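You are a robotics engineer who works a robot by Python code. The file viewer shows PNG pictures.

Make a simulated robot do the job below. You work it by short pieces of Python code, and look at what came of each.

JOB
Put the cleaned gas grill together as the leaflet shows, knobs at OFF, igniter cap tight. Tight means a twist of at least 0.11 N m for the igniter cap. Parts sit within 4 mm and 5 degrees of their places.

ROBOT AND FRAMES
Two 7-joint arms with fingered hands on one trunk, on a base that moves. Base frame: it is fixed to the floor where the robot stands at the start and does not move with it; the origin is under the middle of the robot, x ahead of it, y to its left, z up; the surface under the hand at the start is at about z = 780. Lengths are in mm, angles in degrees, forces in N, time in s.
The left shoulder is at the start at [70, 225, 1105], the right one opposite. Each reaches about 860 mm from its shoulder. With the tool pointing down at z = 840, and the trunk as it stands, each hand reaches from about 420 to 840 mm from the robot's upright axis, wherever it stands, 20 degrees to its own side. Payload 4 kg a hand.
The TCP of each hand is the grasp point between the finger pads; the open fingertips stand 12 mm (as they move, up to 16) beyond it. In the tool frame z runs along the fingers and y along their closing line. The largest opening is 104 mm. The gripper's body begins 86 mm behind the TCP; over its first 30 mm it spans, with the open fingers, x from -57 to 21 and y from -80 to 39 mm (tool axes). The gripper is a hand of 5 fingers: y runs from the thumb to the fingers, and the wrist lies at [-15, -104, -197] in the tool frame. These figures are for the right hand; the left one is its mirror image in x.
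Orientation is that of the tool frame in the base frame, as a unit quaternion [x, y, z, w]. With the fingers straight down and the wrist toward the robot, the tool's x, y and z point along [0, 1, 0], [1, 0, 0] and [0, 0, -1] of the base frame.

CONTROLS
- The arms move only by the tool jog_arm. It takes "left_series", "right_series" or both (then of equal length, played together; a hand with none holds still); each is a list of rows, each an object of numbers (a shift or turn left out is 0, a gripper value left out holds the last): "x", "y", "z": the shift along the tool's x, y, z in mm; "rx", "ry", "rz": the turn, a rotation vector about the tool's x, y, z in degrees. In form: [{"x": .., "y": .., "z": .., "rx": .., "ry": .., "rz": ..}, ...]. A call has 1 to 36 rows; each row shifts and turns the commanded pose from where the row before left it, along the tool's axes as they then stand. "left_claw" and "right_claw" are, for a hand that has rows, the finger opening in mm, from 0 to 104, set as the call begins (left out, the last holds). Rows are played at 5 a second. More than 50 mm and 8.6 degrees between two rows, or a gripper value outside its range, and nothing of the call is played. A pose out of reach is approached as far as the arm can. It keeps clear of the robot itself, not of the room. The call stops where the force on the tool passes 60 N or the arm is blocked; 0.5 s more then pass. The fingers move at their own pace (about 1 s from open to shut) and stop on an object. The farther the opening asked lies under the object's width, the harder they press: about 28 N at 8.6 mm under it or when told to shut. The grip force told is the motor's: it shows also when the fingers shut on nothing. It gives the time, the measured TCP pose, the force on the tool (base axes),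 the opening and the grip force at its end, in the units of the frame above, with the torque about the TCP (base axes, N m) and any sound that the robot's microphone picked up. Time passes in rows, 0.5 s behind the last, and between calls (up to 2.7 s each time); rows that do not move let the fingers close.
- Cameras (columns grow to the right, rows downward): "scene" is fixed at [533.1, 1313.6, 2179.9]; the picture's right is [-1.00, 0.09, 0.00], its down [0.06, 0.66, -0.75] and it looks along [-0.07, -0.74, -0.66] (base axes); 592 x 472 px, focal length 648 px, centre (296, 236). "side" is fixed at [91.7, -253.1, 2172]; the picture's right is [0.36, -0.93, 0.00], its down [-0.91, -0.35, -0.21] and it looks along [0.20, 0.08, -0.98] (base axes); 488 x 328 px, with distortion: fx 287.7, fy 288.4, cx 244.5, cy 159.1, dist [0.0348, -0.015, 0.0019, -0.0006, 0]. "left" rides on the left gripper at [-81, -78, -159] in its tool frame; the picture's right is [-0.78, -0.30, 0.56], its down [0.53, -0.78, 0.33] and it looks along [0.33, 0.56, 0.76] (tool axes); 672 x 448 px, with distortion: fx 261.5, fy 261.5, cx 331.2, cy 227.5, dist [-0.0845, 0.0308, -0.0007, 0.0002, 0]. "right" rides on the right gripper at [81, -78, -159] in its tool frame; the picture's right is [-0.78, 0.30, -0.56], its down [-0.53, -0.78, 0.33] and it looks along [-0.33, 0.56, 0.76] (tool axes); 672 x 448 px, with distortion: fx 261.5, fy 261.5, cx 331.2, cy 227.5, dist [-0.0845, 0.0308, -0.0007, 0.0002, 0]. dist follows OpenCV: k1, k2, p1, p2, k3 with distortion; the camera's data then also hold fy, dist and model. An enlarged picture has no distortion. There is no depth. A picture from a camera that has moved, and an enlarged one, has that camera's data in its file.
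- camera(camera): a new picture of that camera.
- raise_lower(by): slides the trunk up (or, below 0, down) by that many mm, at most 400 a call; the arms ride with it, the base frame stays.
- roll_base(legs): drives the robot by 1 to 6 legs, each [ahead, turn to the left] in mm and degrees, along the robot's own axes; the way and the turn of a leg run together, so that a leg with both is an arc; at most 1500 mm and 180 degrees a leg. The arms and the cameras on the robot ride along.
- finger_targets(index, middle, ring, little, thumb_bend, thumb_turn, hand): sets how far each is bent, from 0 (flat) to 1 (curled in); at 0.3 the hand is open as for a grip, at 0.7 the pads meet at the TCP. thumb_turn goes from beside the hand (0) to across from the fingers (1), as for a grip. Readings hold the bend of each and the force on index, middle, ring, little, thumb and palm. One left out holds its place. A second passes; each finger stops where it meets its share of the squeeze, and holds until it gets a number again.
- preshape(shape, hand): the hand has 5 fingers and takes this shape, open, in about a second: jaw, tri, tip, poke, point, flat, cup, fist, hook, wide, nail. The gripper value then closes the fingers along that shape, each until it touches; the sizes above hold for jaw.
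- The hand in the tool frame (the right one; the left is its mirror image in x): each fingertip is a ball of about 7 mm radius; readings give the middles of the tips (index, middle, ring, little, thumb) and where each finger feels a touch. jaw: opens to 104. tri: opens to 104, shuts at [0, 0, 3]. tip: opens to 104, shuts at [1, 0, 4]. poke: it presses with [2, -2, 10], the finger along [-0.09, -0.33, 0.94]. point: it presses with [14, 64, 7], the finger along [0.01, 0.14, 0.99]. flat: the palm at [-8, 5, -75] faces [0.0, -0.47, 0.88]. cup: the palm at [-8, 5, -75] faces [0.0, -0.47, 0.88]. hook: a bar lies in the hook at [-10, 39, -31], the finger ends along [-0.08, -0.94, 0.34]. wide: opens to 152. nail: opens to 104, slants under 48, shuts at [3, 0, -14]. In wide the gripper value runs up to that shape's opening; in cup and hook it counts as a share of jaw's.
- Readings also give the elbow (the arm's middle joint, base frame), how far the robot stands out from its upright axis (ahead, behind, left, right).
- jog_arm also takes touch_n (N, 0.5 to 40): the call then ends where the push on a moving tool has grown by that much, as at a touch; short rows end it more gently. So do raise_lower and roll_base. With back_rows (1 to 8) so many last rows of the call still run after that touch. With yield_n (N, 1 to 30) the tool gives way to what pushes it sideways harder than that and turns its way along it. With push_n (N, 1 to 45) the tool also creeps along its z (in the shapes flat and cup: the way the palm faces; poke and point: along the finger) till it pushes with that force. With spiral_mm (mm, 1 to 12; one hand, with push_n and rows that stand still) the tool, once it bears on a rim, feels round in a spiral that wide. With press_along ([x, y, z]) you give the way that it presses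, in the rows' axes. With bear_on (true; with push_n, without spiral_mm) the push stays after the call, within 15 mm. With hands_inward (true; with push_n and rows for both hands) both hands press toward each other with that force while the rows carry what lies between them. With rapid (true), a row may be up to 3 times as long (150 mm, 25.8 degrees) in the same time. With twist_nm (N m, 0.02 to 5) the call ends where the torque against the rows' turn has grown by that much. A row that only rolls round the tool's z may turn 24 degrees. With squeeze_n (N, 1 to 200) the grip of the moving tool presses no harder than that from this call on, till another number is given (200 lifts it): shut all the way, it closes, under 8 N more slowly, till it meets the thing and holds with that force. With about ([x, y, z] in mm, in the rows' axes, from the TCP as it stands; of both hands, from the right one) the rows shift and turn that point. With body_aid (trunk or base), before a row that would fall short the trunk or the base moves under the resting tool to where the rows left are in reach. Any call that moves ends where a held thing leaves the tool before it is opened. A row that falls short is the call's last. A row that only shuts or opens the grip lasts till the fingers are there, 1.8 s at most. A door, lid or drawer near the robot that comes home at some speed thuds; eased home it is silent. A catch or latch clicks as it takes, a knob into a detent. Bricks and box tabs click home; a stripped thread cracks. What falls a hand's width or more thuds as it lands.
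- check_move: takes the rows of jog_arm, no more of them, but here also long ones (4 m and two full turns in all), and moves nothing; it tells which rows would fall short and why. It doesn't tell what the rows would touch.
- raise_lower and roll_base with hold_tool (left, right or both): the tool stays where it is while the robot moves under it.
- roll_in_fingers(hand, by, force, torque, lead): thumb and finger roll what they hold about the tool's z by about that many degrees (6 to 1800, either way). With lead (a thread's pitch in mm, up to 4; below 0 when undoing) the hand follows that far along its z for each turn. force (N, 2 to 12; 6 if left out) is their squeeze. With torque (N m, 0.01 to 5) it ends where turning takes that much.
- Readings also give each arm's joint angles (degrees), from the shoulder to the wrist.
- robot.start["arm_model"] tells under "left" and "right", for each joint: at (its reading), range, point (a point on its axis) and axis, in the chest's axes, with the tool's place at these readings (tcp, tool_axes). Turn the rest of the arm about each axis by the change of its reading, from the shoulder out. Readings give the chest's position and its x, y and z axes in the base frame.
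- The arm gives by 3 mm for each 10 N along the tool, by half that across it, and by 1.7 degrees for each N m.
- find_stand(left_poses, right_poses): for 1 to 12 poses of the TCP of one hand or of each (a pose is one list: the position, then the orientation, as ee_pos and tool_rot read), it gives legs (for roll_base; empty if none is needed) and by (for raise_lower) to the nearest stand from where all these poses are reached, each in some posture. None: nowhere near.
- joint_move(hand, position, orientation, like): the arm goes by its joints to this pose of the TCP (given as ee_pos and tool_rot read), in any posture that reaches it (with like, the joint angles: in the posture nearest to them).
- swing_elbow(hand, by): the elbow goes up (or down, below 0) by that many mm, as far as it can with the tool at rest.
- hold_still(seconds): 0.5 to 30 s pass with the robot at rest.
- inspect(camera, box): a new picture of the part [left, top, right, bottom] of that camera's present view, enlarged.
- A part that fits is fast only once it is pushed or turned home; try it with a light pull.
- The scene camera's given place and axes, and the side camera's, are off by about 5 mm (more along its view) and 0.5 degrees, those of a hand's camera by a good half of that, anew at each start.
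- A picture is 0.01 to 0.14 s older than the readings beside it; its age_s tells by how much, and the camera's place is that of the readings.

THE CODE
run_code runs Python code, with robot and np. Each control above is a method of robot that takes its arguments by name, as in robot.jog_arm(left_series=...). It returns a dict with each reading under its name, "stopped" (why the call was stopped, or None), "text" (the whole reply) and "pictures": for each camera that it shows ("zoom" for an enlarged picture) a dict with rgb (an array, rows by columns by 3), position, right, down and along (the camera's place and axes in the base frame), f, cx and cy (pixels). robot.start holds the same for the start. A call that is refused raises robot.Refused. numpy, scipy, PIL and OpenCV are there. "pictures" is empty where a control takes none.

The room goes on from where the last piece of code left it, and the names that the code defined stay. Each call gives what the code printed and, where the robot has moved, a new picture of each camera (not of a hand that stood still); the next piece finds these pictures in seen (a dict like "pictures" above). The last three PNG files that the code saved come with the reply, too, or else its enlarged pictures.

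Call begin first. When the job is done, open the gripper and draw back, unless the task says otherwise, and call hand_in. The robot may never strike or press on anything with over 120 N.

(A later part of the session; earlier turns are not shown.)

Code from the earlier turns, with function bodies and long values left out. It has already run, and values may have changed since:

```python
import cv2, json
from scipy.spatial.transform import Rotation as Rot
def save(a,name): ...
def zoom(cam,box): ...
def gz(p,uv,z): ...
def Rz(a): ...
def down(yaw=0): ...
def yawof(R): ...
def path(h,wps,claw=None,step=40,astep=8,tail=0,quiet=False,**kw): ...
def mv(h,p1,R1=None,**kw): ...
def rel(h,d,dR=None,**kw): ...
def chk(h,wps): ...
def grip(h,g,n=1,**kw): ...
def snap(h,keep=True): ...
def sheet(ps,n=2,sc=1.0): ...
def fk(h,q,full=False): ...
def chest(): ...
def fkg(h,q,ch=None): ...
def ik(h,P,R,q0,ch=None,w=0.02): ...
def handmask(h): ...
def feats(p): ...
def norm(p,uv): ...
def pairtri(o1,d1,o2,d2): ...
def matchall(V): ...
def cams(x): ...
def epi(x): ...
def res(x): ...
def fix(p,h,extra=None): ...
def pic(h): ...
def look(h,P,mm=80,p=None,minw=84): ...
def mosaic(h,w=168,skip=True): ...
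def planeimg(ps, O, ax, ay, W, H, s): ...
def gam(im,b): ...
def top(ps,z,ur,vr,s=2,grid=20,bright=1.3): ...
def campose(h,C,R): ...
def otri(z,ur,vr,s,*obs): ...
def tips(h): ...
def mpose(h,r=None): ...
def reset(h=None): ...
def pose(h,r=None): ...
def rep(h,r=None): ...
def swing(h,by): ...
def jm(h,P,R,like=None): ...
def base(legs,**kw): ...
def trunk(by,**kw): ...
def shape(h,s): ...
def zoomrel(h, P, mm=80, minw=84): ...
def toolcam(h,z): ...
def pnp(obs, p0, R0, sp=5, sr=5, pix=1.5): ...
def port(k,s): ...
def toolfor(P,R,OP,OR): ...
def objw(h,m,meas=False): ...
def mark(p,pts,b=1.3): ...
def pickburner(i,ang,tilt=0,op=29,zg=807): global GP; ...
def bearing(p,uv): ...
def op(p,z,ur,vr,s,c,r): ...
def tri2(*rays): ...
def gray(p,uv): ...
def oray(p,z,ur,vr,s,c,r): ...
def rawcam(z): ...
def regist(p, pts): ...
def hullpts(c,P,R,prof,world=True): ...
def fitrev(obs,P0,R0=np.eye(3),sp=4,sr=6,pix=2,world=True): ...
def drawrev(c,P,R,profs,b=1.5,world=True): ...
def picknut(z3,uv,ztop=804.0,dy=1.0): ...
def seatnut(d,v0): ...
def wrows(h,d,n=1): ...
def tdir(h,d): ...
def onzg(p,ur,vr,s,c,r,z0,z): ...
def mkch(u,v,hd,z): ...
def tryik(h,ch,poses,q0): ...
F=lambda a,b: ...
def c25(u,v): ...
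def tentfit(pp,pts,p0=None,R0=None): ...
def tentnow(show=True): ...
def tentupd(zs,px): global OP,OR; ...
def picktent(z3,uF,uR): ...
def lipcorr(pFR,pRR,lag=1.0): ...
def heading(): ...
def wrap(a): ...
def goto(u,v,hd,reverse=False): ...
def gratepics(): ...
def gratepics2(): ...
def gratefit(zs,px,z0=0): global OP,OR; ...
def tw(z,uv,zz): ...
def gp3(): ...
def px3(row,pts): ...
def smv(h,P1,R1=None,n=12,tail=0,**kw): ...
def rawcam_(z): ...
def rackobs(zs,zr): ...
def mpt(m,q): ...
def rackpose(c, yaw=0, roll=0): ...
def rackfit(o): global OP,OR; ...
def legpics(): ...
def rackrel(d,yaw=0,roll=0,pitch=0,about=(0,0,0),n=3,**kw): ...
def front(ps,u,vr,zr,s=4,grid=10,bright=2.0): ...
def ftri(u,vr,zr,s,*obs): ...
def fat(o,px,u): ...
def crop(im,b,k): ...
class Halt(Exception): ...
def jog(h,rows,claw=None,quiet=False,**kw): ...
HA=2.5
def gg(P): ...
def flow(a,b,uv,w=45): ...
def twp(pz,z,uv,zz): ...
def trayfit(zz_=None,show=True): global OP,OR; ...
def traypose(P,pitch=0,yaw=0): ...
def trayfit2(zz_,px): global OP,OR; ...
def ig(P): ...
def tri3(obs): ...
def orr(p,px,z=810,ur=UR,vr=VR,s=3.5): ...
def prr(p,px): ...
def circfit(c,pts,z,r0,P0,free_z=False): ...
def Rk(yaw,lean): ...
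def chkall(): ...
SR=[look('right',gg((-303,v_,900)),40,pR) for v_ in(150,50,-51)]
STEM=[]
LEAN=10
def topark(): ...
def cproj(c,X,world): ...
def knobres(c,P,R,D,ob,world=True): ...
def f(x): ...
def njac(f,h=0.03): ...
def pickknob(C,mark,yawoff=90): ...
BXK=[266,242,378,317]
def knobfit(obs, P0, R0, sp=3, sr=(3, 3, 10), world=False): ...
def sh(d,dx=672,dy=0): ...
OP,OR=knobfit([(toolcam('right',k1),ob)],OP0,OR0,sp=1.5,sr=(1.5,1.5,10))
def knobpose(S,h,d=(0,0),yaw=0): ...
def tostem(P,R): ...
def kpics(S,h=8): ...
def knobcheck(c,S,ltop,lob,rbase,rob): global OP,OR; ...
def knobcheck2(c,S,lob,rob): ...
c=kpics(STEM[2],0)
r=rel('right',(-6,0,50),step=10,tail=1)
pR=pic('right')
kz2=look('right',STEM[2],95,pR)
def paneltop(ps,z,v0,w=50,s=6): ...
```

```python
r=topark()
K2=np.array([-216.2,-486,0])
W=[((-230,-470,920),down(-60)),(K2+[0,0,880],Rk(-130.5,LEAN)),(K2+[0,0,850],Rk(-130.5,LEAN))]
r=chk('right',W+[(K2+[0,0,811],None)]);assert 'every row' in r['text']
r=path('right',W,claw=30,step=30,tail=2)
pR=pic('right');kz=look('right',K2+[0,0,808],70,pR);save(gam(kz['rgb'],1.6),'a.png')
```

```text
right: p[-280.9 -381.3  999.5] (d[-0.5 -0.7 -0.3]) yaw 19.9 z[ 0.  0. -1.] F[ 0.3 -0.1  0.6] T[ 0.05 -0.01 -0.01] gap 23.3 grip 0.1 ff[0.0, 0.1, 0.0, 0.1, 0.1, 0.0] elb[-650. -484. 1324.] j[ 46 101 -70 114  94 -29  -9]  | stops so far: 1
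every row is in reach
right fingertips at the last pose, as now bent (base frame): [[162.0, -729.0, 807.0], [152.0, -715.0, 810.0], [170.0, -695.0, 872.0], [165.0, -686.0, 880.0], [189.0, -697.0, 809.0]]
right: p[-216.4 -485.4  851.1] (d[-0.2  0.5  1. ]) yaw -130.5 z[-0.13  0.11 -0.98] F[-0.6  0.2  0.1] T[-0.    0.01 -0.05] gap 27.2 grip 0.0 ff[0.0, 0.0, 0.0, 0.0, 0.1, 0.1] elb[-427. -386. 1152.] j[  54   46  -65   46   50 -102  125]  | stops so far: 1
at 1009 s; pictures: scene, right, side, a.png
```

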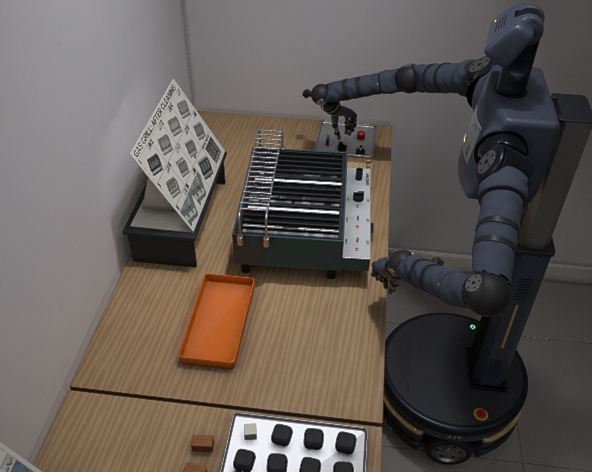

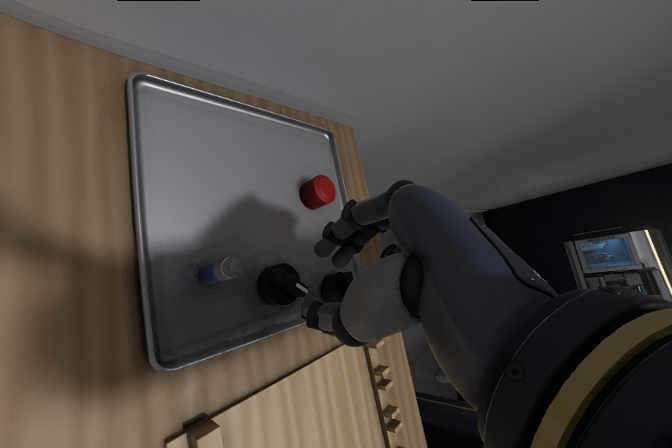

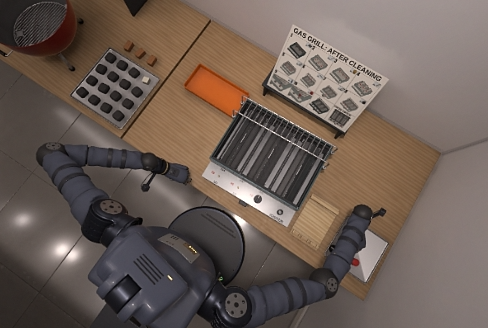

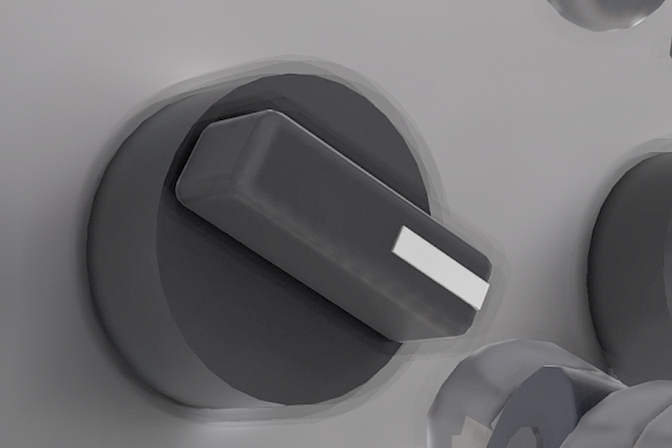

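```python
def floorknob(kz,ob,C,mark):
    P,R=knobfit([(kz,ob)],np.array([C[0],C[1],784.]),Rz(mark),sp=np.array([5,5,0.05]),sr=(0.05,0.05,10),world=True)
    P=P-(mpose('right')[0]-pose('right')[0])*[1,1,0];m=np.degrees(np.arctan2(R[1,0],R[0,0]));print(P,m);return P,m
C,m=floorknob(kz,dict(sil=[(87,250),(95,195),(120,148),(155,110),(93,295),(112,338),(145,378),(185,402),(290,73),(345,82),(392,118),(420,163),(430,212),(290,404),(345,392),(385,362)],top=[(156,240),(162,188)],iL=(403,226),iR=(391,252),oL=(489,285),oR=(478,310),cL=(271,113),cR=(243,181)),K2,139.5)
r=pickknob(C,m,-270)
k0=zoom('right',BXK);pk0=pose('right');Ck,mk=C,m
assert 2<r['right_finger_gap']<12 and min(r['right_finger forces'][:2])>3
r=rel('right',(0,0,60),step=6,tail=2)
k1=zoom('right',BXK);save(gam(sheet([k0,k1]),1.8),'a.png')
```

```text
knob shift [-0.65  0.52  0.03  0.02  0.01 -1.47] rms 1.6 sd [0.06 0.05 0.05 0.05 0.05 0.37]
[-216.69 -486.01  784.03] 138.0324792417048
right: p[-216.2 -486.3  834.6] (d[-0.   0.3  0.7]) yaw -132.1 z[-0.13  0.12 -0.98] F[0.1 0.2 0.3] T[0.01 0.02 0.01] gap 21.5 grip 0.0 ff[0.0, 0.1, 0.0, 0.0, 0.0, 0.0] elb[-417. -373. 1142.] j[  54   44  -65   41   50 -100  125]  | stops so far: 1
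right: p[-215.8 -486.2  812. ] (d[ 0.9  0.6 -0.4]) yaw -132.0 z[-0.13  0.12 -0.98] F[0.6 0.4 0.7] T[ 0.01 -0.01  0.01] gap 21.5 grip 0.1 ff[0.1, 0.0, 0.0, 0.0, 0.1, 0.1] elb[-404. -358. 1134.] j[ 53  40 -65  33  49 -96 123]  | stops so far: 1
right: p[-215.6 -486.   812. ] (d[0.7 0.7 0.1]) yaw -132.1 z[-0.13  0.12 -0.98] F[-0.4 -0.2  0.6] T[ 0.    0.04 -0.02] gap 6.3 grip 7.6 ff[6.0, 2.7, 0.1, 0.0, 9.9, 0.1] elb[-404. -358. 1134.] j[ 53  40 -65  33  49 -96 123]  | stops so far: 1
right: p[-215.5 -486.   812. ] (d[0.5 0.1 0.1]) yaw -132.1 z[-0.13  0.12 -0.98] F[-0.1 -0.1  1.6] T[-0.    0.01  0.01] gap 5.2 grip 13.5 ff[8.0, 4.7, 0.0, 0.1, 14.1, 0.0] elb[-404. -358. 1134.] j[ 53  40 -65  33  49 -96 123]  | stops so far: 1
tips tool [[8.6, 12.0, 3.9], [-8.5, 7.9, 4.3], [-24.5, -3.8, -65.6], [-36.7, -5.9, -70.6], [-0.1, -13.1, 3.2]]
tips world [[-217.7, -500.1, 806.7], [-227.5, -485.7, 809.3], [-222.3, -474.7, 880.9], [-229.2, -465.6, 888.0], [-207.2, -475.8, 808.9]]
right: p[-215.9 -486.1  872. ] (d[-1.4 -0.5 -0.2]) yaw -132.1 z[-0.13  0.12 -0.98] F[ 0.8 -0.2  0.1] T[0.03 0.03 0.01] gap 3.6 grip 12.6 ff[8.8, 3.8, 0.0, 0.0, 15.6, 0.1] elb[-428. -390. 1164.] j[  56   48  -65   48   52 -105  127]  | stops so far: 1
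at 1017 s; pictures: scene, right, side, a.png
```

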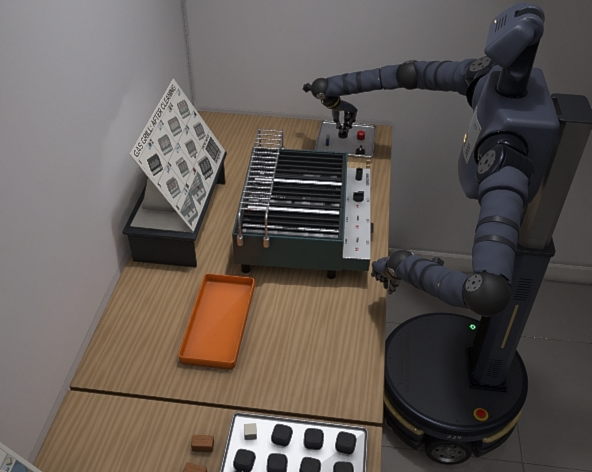

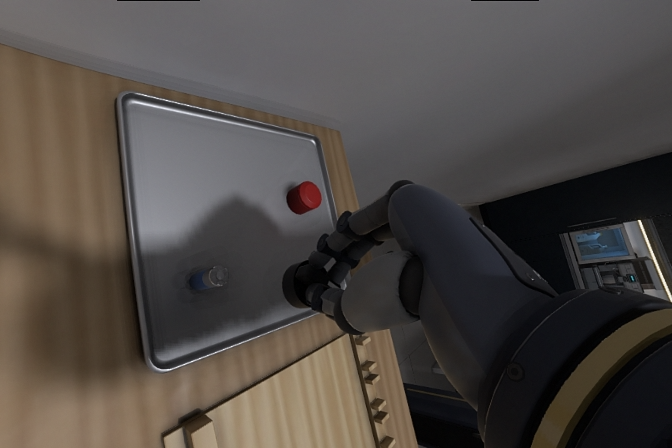

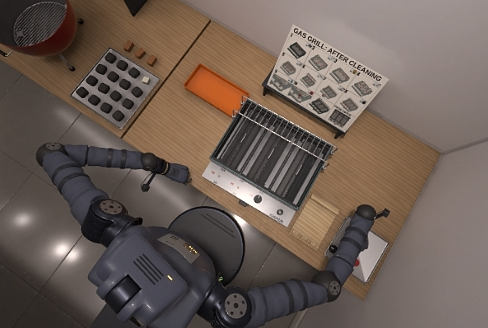

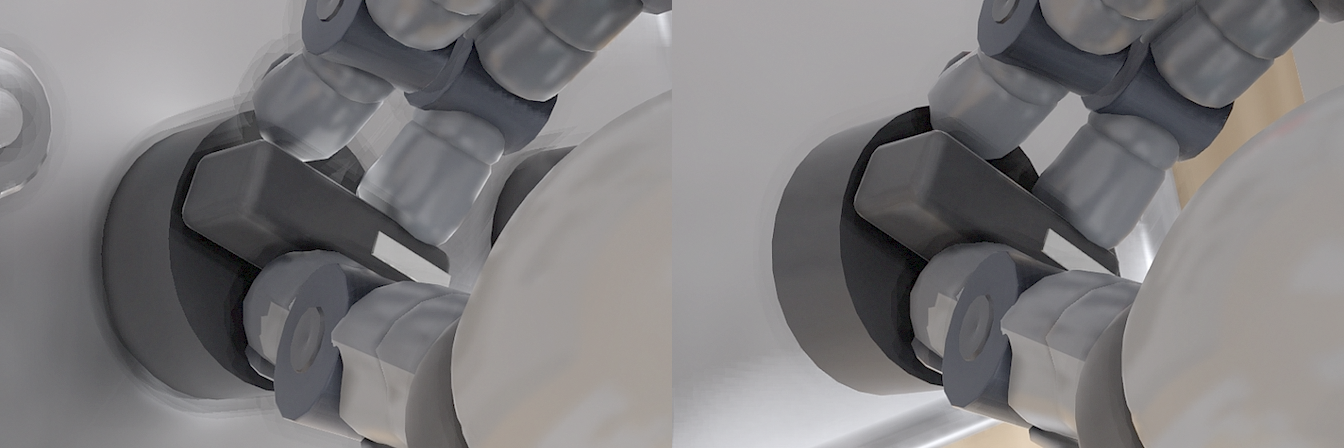

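```python
ob=sh(dict(sil=[(772,248),(777,205),(797,165),(828,135),(870,120),(778,295),(796,338),(828,373),(870,392),(905,393)],top=[(839,240),(844,195),(847,285),(866,326),(897,362)],iL=(1050,229),iR=(1042,252),oL=(1113,276),cL=(938,134),cR=(922,191)))
OP0=pk0[1].T@(Ck-pk0[0]);OR0=pk0[1].T@Rz(mk)
OP,OR=knobfit([(toolcam('right',k1),ob)],OP0,OR0,sp=1.5,sr=(1.5,1.5,15));print(OP0,OP)
P,R=knobpose(STEM[1],20);print(P,yawof(R),R[:,2])
r=path('right',[((-230,-470,930),down(-60))],step=30)
r=tostem(P,R)
c=kpics(STEM[1],17)
```

```text
knob shift [ 0.45 -2.9   0.45 -2.07 -0.   -0.27] rms 1.2 sd [0.2  0.19 0.54 0.35 0.38 0.54]
[ 4.03  0.82 27.74] [ 4.48 -2.08 28.19]
[-298.27   44.31  955.4 ] 92.63160544221844 [ 0.17  0.04 -0.98]
right: p[-230.3 -469.8  929.8] (d[-1.2  0.8 -0.8]) yaw -60.0 z[-0.  0. -1.] F[-0.2  0.3 -0.7] T[0.01 0.02 0.  ] gap 2.8 grip 13.2 ff[7.7, 4.9, 0.0, 0.1, 12.5, 0.0] elb[-570. -480. 1244.] j[ 46  81 -70 103  38 -69  98]  | stops so far: 1
right: p[-300.7   43.3  951.6] (d[0. 0. 0.]) yaw 92.7 z[ 0.17  0.04 -0.98] F[ 0.8 -0.3 -0.8] T[0.01 0.02 0.  ] gap 2.6 grip 13.2 ff[7.5, 5.1, 0.0, 0.0, 12.5, 0.0] elb[-420. -360. 1126.] j[ 51  41 -73 121  65 -56 -23]  | stops so far: 1
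at 1026 s; pictures: scene, right, side, a.png
```

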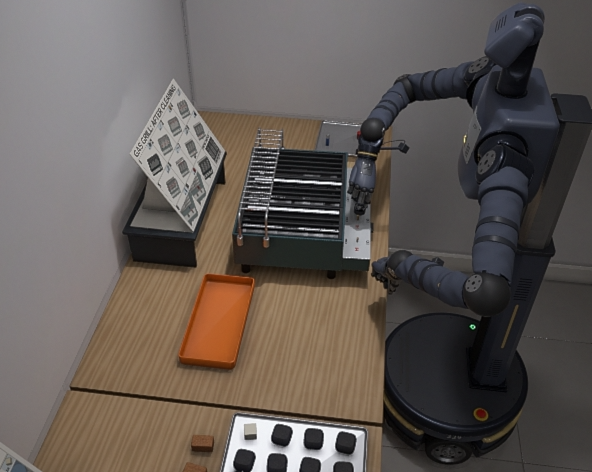

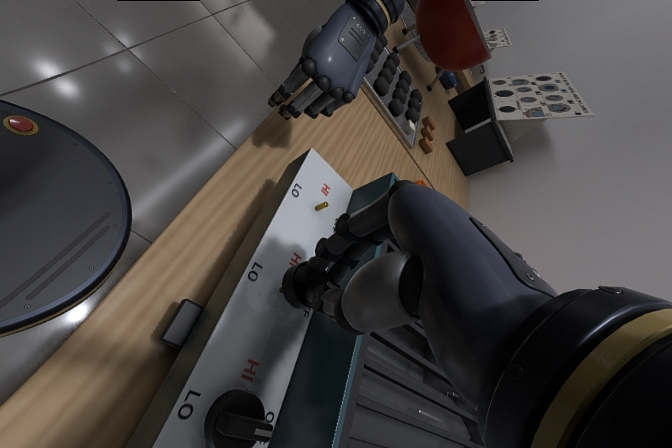

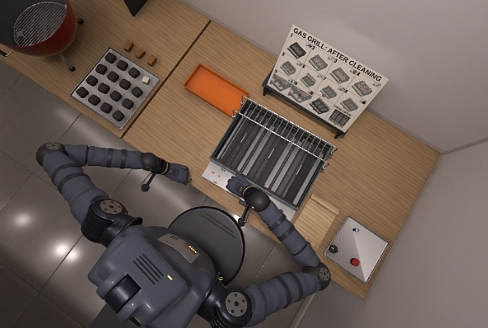

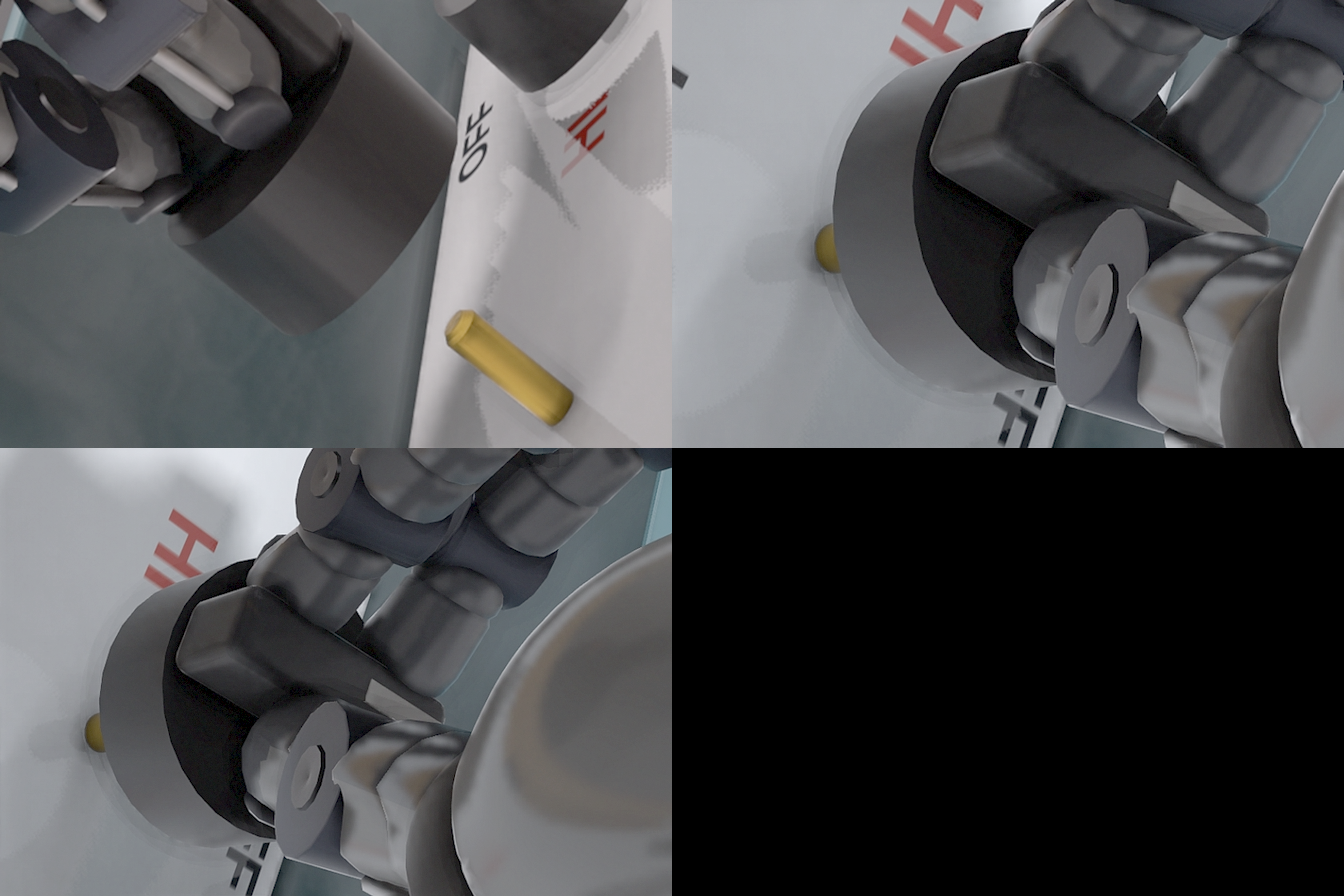

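```python
knobcheck(c,STEM[1],(457,327),dict(sil=[(172,238),(212,270),(255,305),(292,334),(318,329),(360,298),(405,248),(440,195),(455,150),(453,120),(405,70),(352,18)]),(167,249),
 sh(dict(sil=[(833,215),(840,160),(861,115),(897,75),(945,55),(840,270),(860,318),(893,363),(940,390),(985,393)],top=[(913,205),(919,148),(922,260),(945,310),(982,350)],iL=(1177,181),iR=(1169,207),oL=(1254,230),cL=(1033,66),cR=(1019,135))))
r=mv('right',*knobpose(STEM[1],3),step=5,astep=1.5,tail=2)
print((objw('right',(0,0,0))-STEM[1]).round(1))
c0=kpics(STEM[1],6)
r=rel('right',(0,0,-13.5),step=1.5,touch_n=4)
print((objw('right',(0,0,0))-STEM[1]).round(1))
c=kpics(STEM[1],0)
save(gam(sheet(c0[:2]+c[:2]),1.8),'a.png')
```

```text
cam shift [-0.4 -0.2 -0.4] spread [0. 0. 0.]
cam shift [ 0.5 -0.2  0.2] spread [0. 0. 0.]
knob shift [-0.67 -0.55 -0.64 -0.46 -2.53  1.71] rms 3.1 sd [0.08 0.09 0.07 0.22 0.24 0.42]
bottom centre - stem top [-3.06 -1.75 15.57] tilt/yaw [-0.9 -2.6  1.8]
right: p[-296.5   45.1  939.5] (d[-0.2  0.5  0.4]) yaw 90.9 z[ 0.13  0.05 -0.99] F[ 0.  -0.1 -0.3] T[ 0.04 -0.   -0.01] gap 2.6 grip 13.1 ff[7.5, 4.9, 0.0, 0.0, 12.5, 0.0] elb[-419. -355. 1118.] j[ 50  40 -73 118  66 -54 -24]  | stops so far: 1
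[-0.2  0.6  3.4]
right: p[-296.6   46.5  933.7] (d[0. 0. 0.]) yaw 90.8 z[ 0.13  0.05 -0.99] F[0.1 0.1 1.9] T[ 0.    0.   -0.01] gap 2.6 grip 13.2 ff[7.7, 5.0, 0.0, 0.1, 13.0, 0.0] elb[-421. -357. 1115.] j[ 50  40 -74 117  66 -54 -24] | STOP: stopped in row 6 (right hand): the force on the tool changed by as much as was asked; the commanded pose now lies on the row's line, as far along as the tool got | stops so far: 1 ; stopped in row 6 (right hand): the force on the tool changed by as much as was asked; the commanded pose now lies on the row's line, as far along as the tool got
[-0.3  2.  -2.3]
at 1029 s; pictures: scene, right, side, b.png, a.png
```

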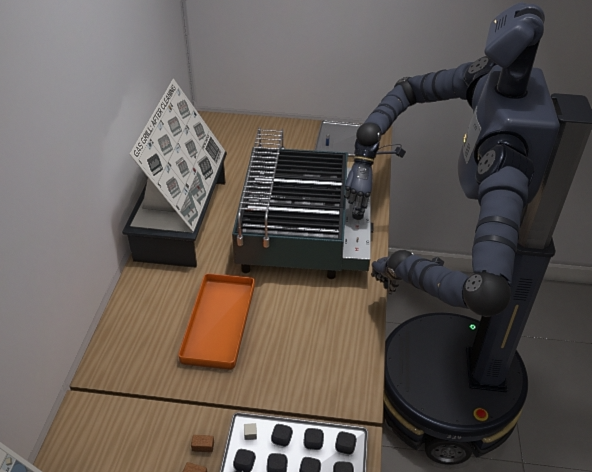

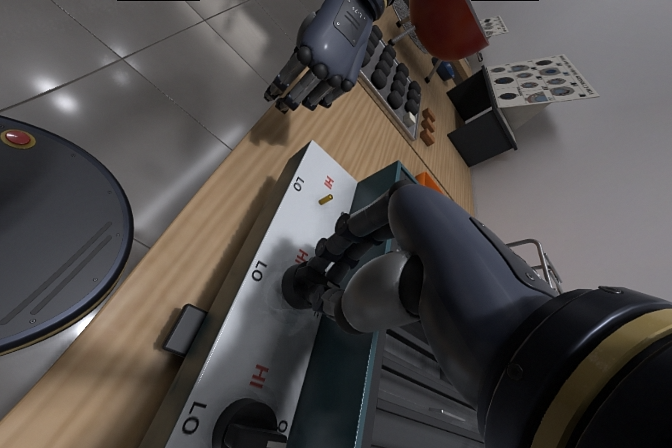

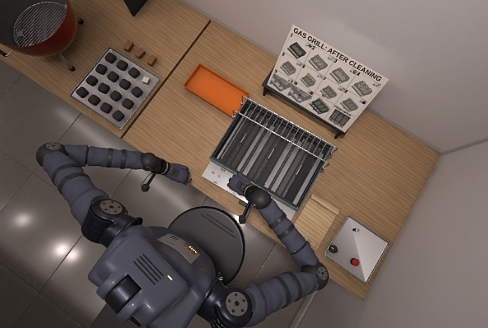

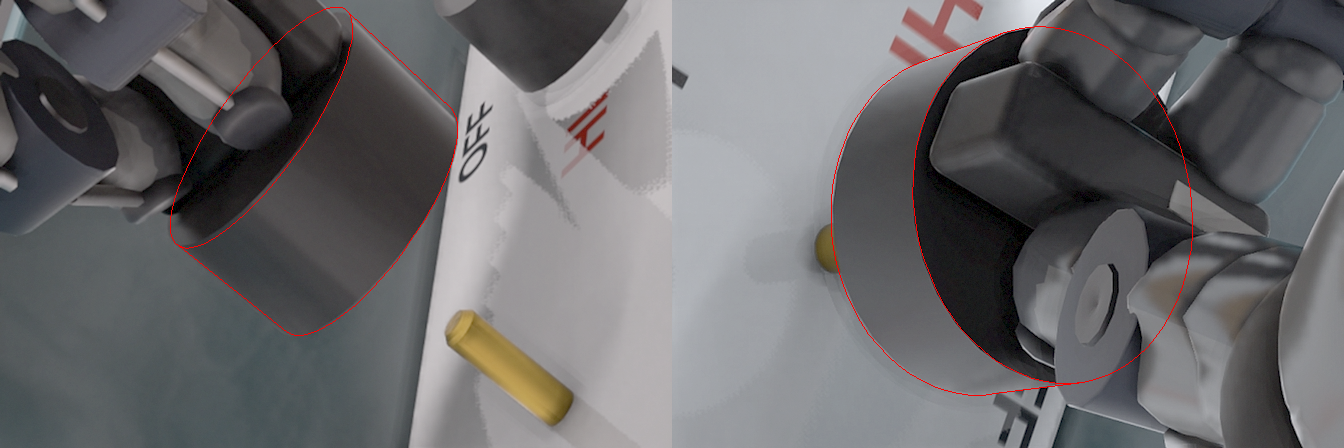

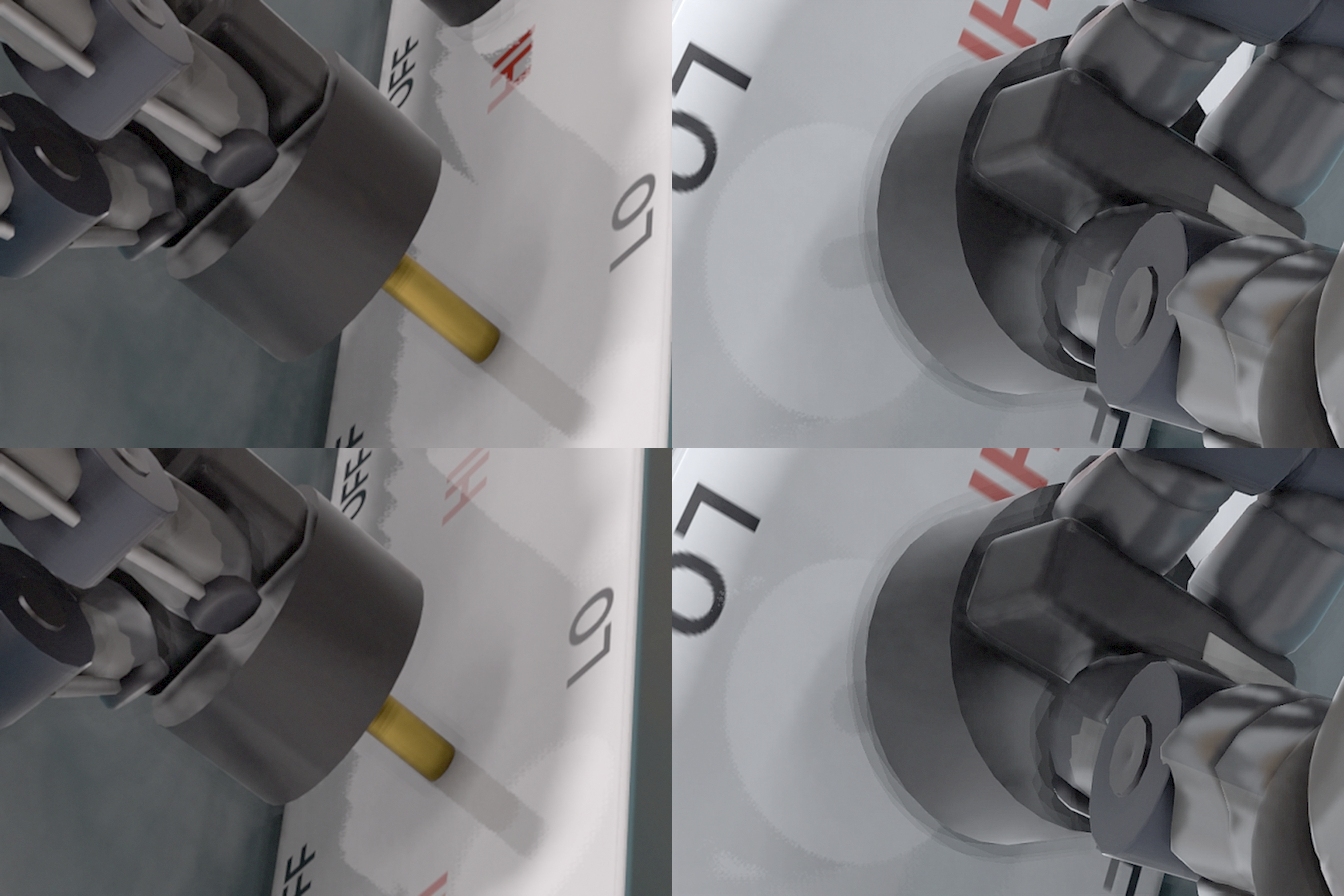

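```python
sr1=regist(SR[1],[(STEM[1],(359,220))]);LO=gz(sr1,(115,41),890.7)-STEM[1];print(LO)
def knobcheck3(c,S,lbase,lob,rLO,rob):
    global OP,OR
    cl=regist(c[0],[(S-[0,0,15.9],lbase)]);cr=regist(c[1],[(S+LO,rLO)])
    p,R=pose('right');P,Rw=knobfit([(cl,lob),(cr,rob)],p+R@OP,R@OR,sp=3,sr=(3,3,6),world=True)
    print('bottom centre - stem top',(P-S).round(2),'tilt/yaw',Rot.from_matrix(Rz(-HA)@Rw).as_rotvec(degrees=True).round(1))
    OP,OR=R.T@(P-p),R.T@Rw
    save(sheet([drawrev(x,P,Rw,[[(0,18),(14.85,18)],[(14.85,18)]],1.8) for x in(cl,cr)]),'b.png')
knobcheck3(c,STEM[1],(441,314),sh(dict(sil=[(157,719),(200,750),(245,783),(278,804),(305,795),(345,757),(385,700),(412,640),(423,598),(417,572),(370,528),(320,488)]),0,448),(88,68),
 sh(dict(sil=[(866,670),(873,612),(895,565),(932,526),(980,505),(874,725),(893,772),(927,815),(975,841),(1020,844)],top=[(951,655),(957,598),(961,712),(984,762),(1020,800)],iL=(1211,632),iR=(1204,659),oL=(1285,681),cL=(1068,520),cR=(1057,590)),672,448))
```

```text
cam shift [0.5 0.2 0.4] spread [0. 0. 0.]
[-26.79   6.32 -16.1 ]
cam shift [-0.3 -0.1 -0.3] spread [0. 0. 0.]
cam shift [ 1.  -0.6  0.1] spread [0. 0. 0.]
knob shift [ 0.88 -2.42  1.42 -1.13  1.91  1.07] rms 2.8 sd [0.08 0.08 0.07 0.22 0.24 0.42]
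bottom centre - stem top [ 0.59 -0.45 -0.91] tilt/yaw [-0.8  1.9  1.1]
at 1029 s; pictures: b.png
```

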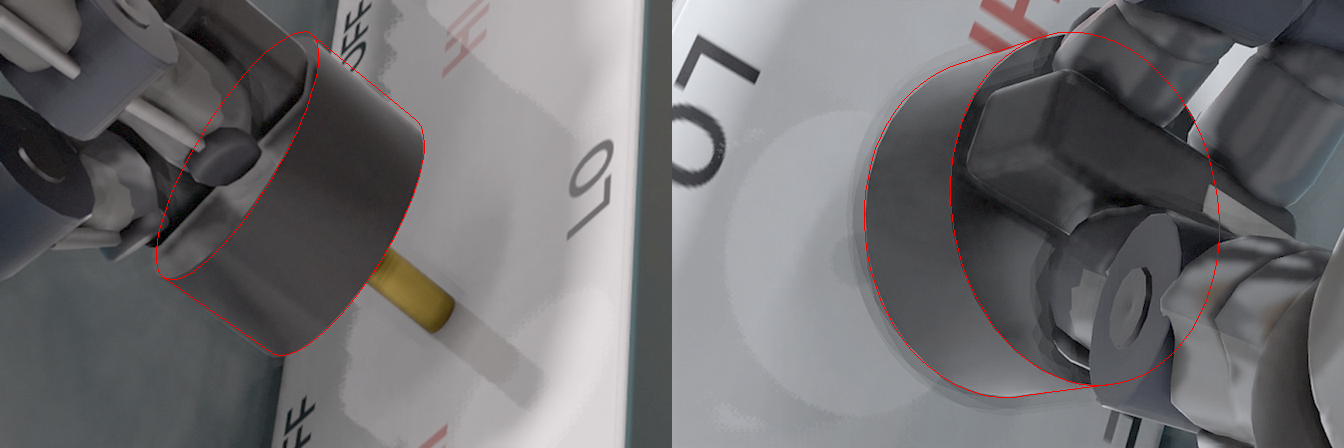

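```python
r=mv('right',*knobpose(STEM[1],0.3),step=1,astep=0.7,tail=2)
r=rel('right',(0,0,-11),step=1,touch_n=5)
print((objw('right',(0,0,0))-STEM[1]).round(1))
c=kpics(STEM[1],0)
```

```text
right: p[-298.    46.3  934.9] (d[-0.  -0.2 -0.1]) yaw 90.0 z[ 0.16  0.06 -0.98] F[ 0.  -0.6 -0.1] T[-0.01  0.02  0.  ] gap 2.8 grip 13.1 ff[8.2, 4.9, 0.1, 0.0, 13.1, 0.0] elb[-424. -361. 1112.] j[ 48  41 -73 119  63 -53 -22]  | stops so far: 1
right: p[-297.6   45.4  924. ] (d[ 0.8 -1.6  0.2]) yaw 90.0 z[ 0.16  0.06 -0.98] F[-0.1  0.2 -0.3] T[ 0.01  0.03 -0.04] gap 2.6 grip 12.6 ff[7.9, 5.3, 0.0, 0.1, 13.0, 0.1] elb[-426. -358. 1111.] j[ 47  41 -74 118  62 -52 -23]  | stops so far: 1
[  0.4  -1.2 -10.7]
at 1033 s; pictures: scene, right, side, a.png
```

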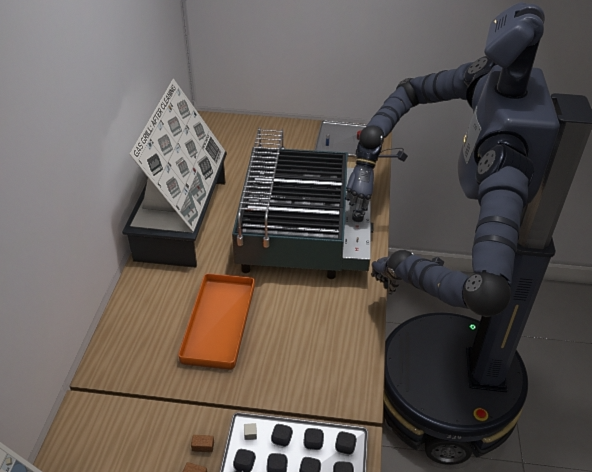

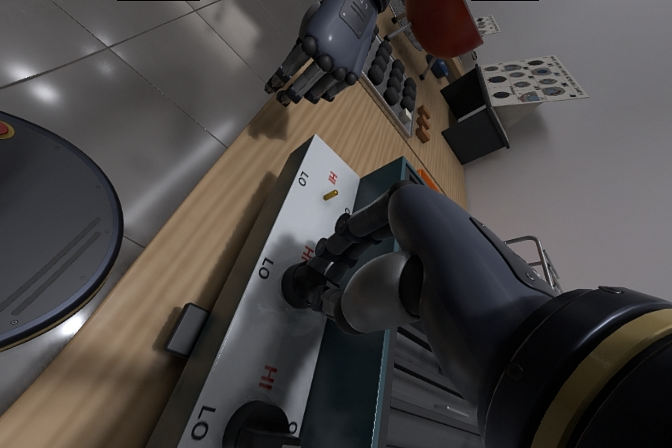

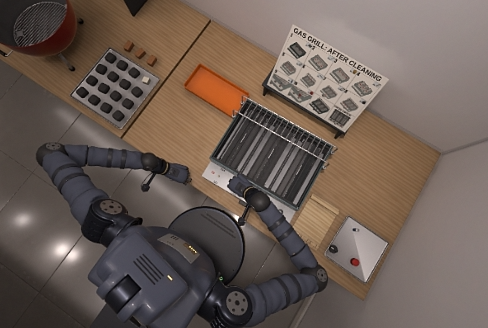

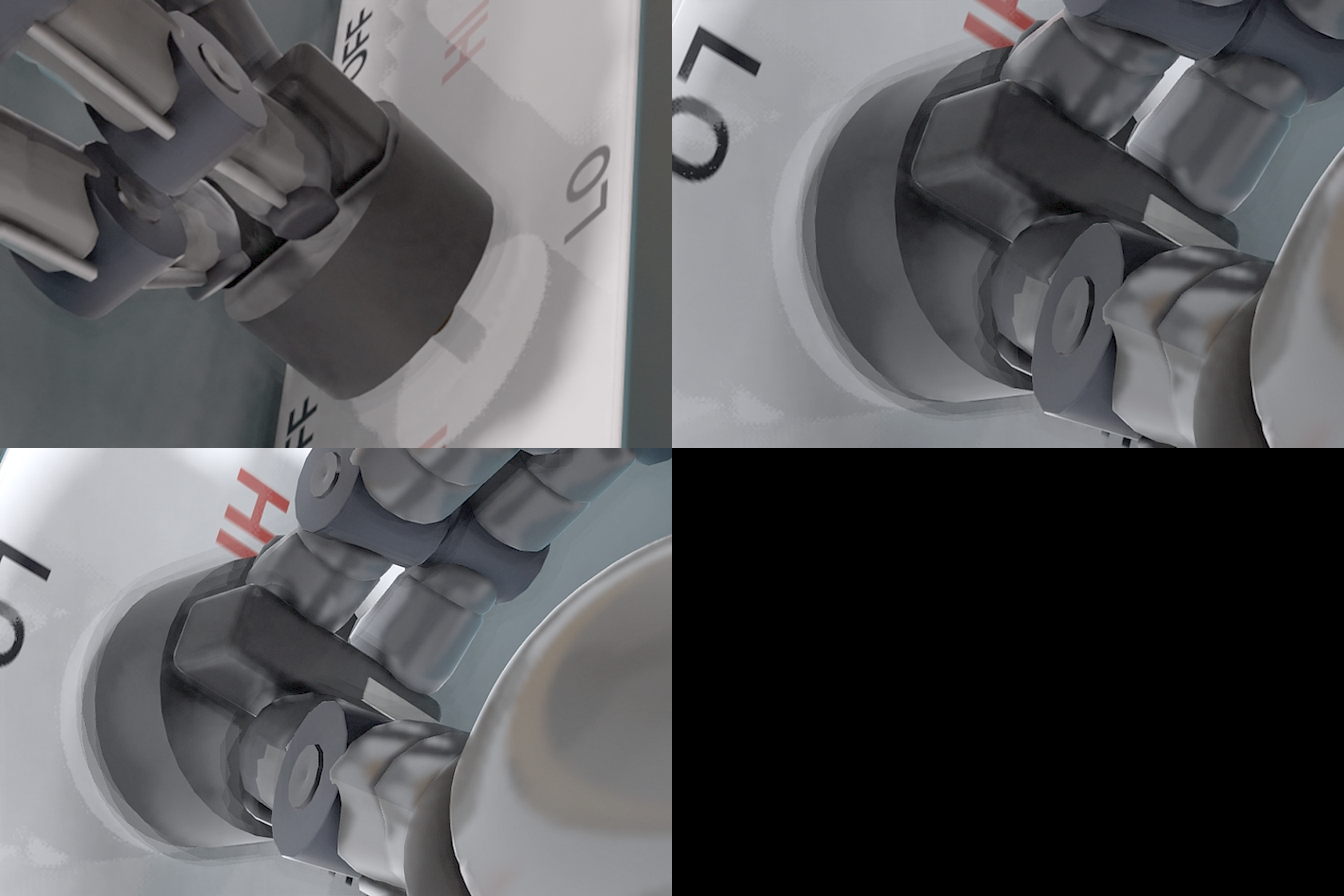

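```python
def ridgeview(c,v0,z):
    im=np.ascontiguousarray(gam(planeimg([c],gg((-305+25,v0+25,z)),Rz(HA)@[0,-1,0],Rz(HA)@[-1,0,0],50,50,16),2.0))
    for x in range(0,800,80): cv2.line(im,(x,0),(x,800),(0,255,0),1)
    return im
save(ridgeview(c[1],49.4,925),'a.png')
def edgeang(c,a,b,z):
    d=ig(gz(c,b,z))-ig(gz(c,a,z));return np.degrees(np.arctan2(d[1],d[0])).round(1)
print(edgeang(c[1],(1149-672,194),(1222-672,243),925),edgeang(c[1],(1022-672,86),(1230-672,222),924))
```

```text
-1.0 -0.0
at 1033 s; pictures: a.png
```

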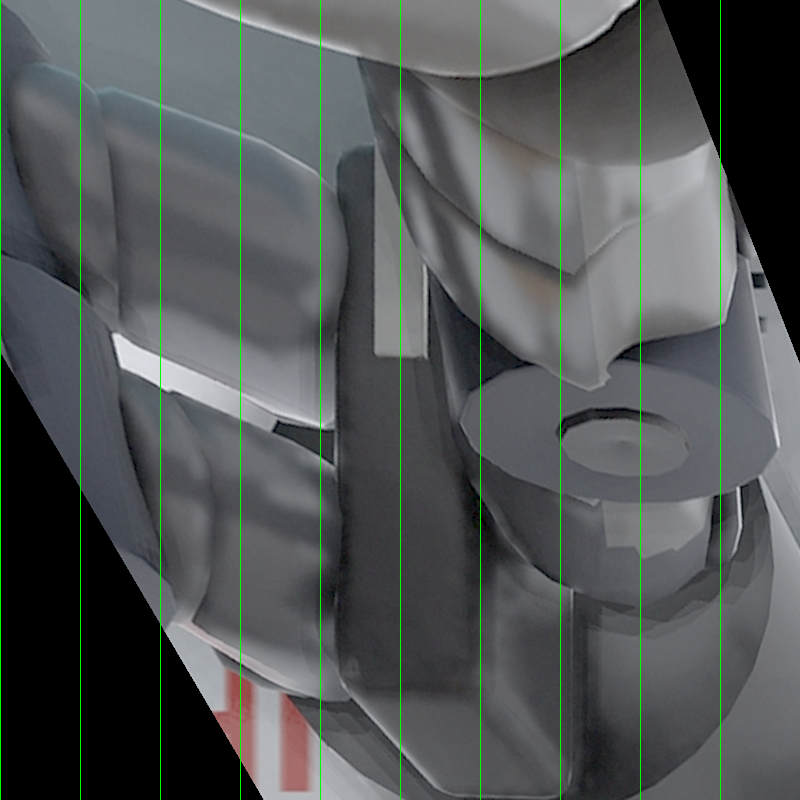

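```python
def knobhome(S,v0):
    r=rel('right',(0,0,-10),step=1,touch_n=10);snap_='heard' in r['text']
    print((objw('right',(0,0,0))-S).round(1))
    if not snap_: return False
    r=rel('right',(0,0,6),step=0.5,touch_n=4.5);held=bool(r['stopped'])
    r=rel('right',(0,0,-0.5))
    r=grip('right',26,n=4)
    r=rel('right',(-12,0,60),step=10,tail=1)
    pR=pic('right');kz2=look('right',S,95,pR)
    save(ridgeview(kz2,v0,923),'b.png');print('held',held);return held
ok=knobhome(STEM[1],49.4)
if ok:
    r=topark()
    K1=np.array([-284,-464.5,0])
    W=[((-250,-460,920),down(-60)),((-270,-460,900),down(-120)),(K1+[0,0,880],Rk(-181,LEAN)),(K1+[0,0,850],Rk(-181,LEAN))]
    r=chk('right',W+[(K1+[0,0,811],None)]);assert 'every row' in r['text']
    r=path('right',W,claw=30,step=30,tail=2)
    pR=pic('right');kz=look('right',K1+[0,0,808],70,pR);save(gam(kz['rgb'],1.6),'a.png')
```

```text
right: p[-297.4   45.1  922.5] (d[0. 0. 0.]) yaw 90.0 z[ 0.17  0.06 -0.98] F[ 1.3 -0.   1.5] T[-0.04  0.02 -0.01] gap 3.1 grip 13.2 ff[8.2, 5.3, 0.0, 0.0, 13.6, 0.0] elb[-429. -358. 1109.] j[ 47  41 -74 118  62 -51 -23] | STOP: stopped in row 9 (right hand): the force on the tool changed by as much as was asked; the commanded pose now lies on the row's line, as far along as the tool got | heard: snap ; stops so far: 1 ; stopped in row 9 (right hand): the force on the tool changed by as much as was asked; the commanded pose now lies on the row's line, as far along as the tool got
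[  0.7  -1.5 -12.2]
right: p[-297.4   45.1  922.7] (d[0. 0. 0.]) yaw 90.0 z[ 0.16  0.06 -0.98] F[-0.3 -0.2 -0.4] T[-0.01  0.01  0.04] gap 3.1 grip 13.0 ff[7.3, 5.7, 0.0, 0.0, 12.4, 0.0] elb[-430. -359. 1113.] j[ 47  41 -74 118  62 -51 -24] | STOP: stopped in row 7 (right hand): the force on the tool changed by as much as was asked; the commanded pose now lies on the row's line, as far along as the tool got | stops so far: 1 ; stopped in row 7 (right hand): the force on the tool changed by as much as was asked; the commanded pose now lies on the row's line, as far along as the tool got
right: p[-297.4   45.   922.5] (d[-0.  -0.1  0.3]) yaw 90.0 z[ 0.17  0.06 -0.98] F[ 2.4  3.2 -0.8] T[0.01 0.01 0.03] gap 3.1 grip 13.4 ff[8.0, 6.0, 0.1, 0.0, 11.5, 0.1] elb[-427. -361. 1113.] j[ 47  41 -74 118  62 -51 -24]  | stops so far: 1
right: p[-297.6   44.9  922.3] (d[-0.4 -0.2 -0.3]) yaw 90.1 z[ 0.17  0.06 -0.98] F[0.2 0.  0.7] T[0.01 0.01 0.02] gap 26.1 grip 0.0 ff[0.1, 0.0, 0.1, 0.0, 0.1, 0.0] elb[-430. -360. 1113.] j[ 47  41 -74 118  62 -51 -23]  | stops so far: 1
right: p[-309.8   44.4  982.3] (d[-0.3 -1.2 -0. ]) yaw 90.1 z[ 0.17  0.06 -0.98] F[0.4 0.8 0. ] T[ 0.01 -0.04  0.01] gap 26.1 grip 0.0 ff[0.0, 0.0, 0.0, 0.0, 0.0, 0.0] elb[-416. -365. 1129.] j[ 52  42 -70 125  65 -58 -17]  | stops so far: 1
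held True
right: p[-282.2 -379.8 1000.4] (d[-0.9  0.1  0.1]) yaw 19.8 z[-0.  0. -1.] F[-0.1 -0.2  0.5] T[ 0.01 -0.02  0.02] gap 26.1 grip 0.0 ff[0.0, 0.0, 0.0, 0.0, 0.1, 0.0] elb[-653. -487. 1326.] j[ 44 101 -68 115  94 -29  -8]  | stops so far: 1
every row is in reach
right fingertips at the last pose, as now bent (base frame): [[91.0, -680.0, 806.0], [95.0, -663.0, 809.0], [123.0, -664.0, 870.0], [126.0, -655.0, 878.0], [133.0, -681.0, 808.0]]
right: p[-284.3 -464.6  848.7] (d[-0.2 -0.1 -1. ]) yaw 179.1 z[ 0.    0.17 -0.98] F[-0.3 -0.4  0.1] T[-0.    0.01 -0.03] gap 29.1 grip 0.0 ff[0.0, 0.1, 0.0, 0.1, 0.1, 0.1] elb[-464. -414. 1146.] j[  45   53  -53   48   74 -110  167]  | stops so far: 1
at 1050 s; pictures: scene, right, side, b.png, a.png
```

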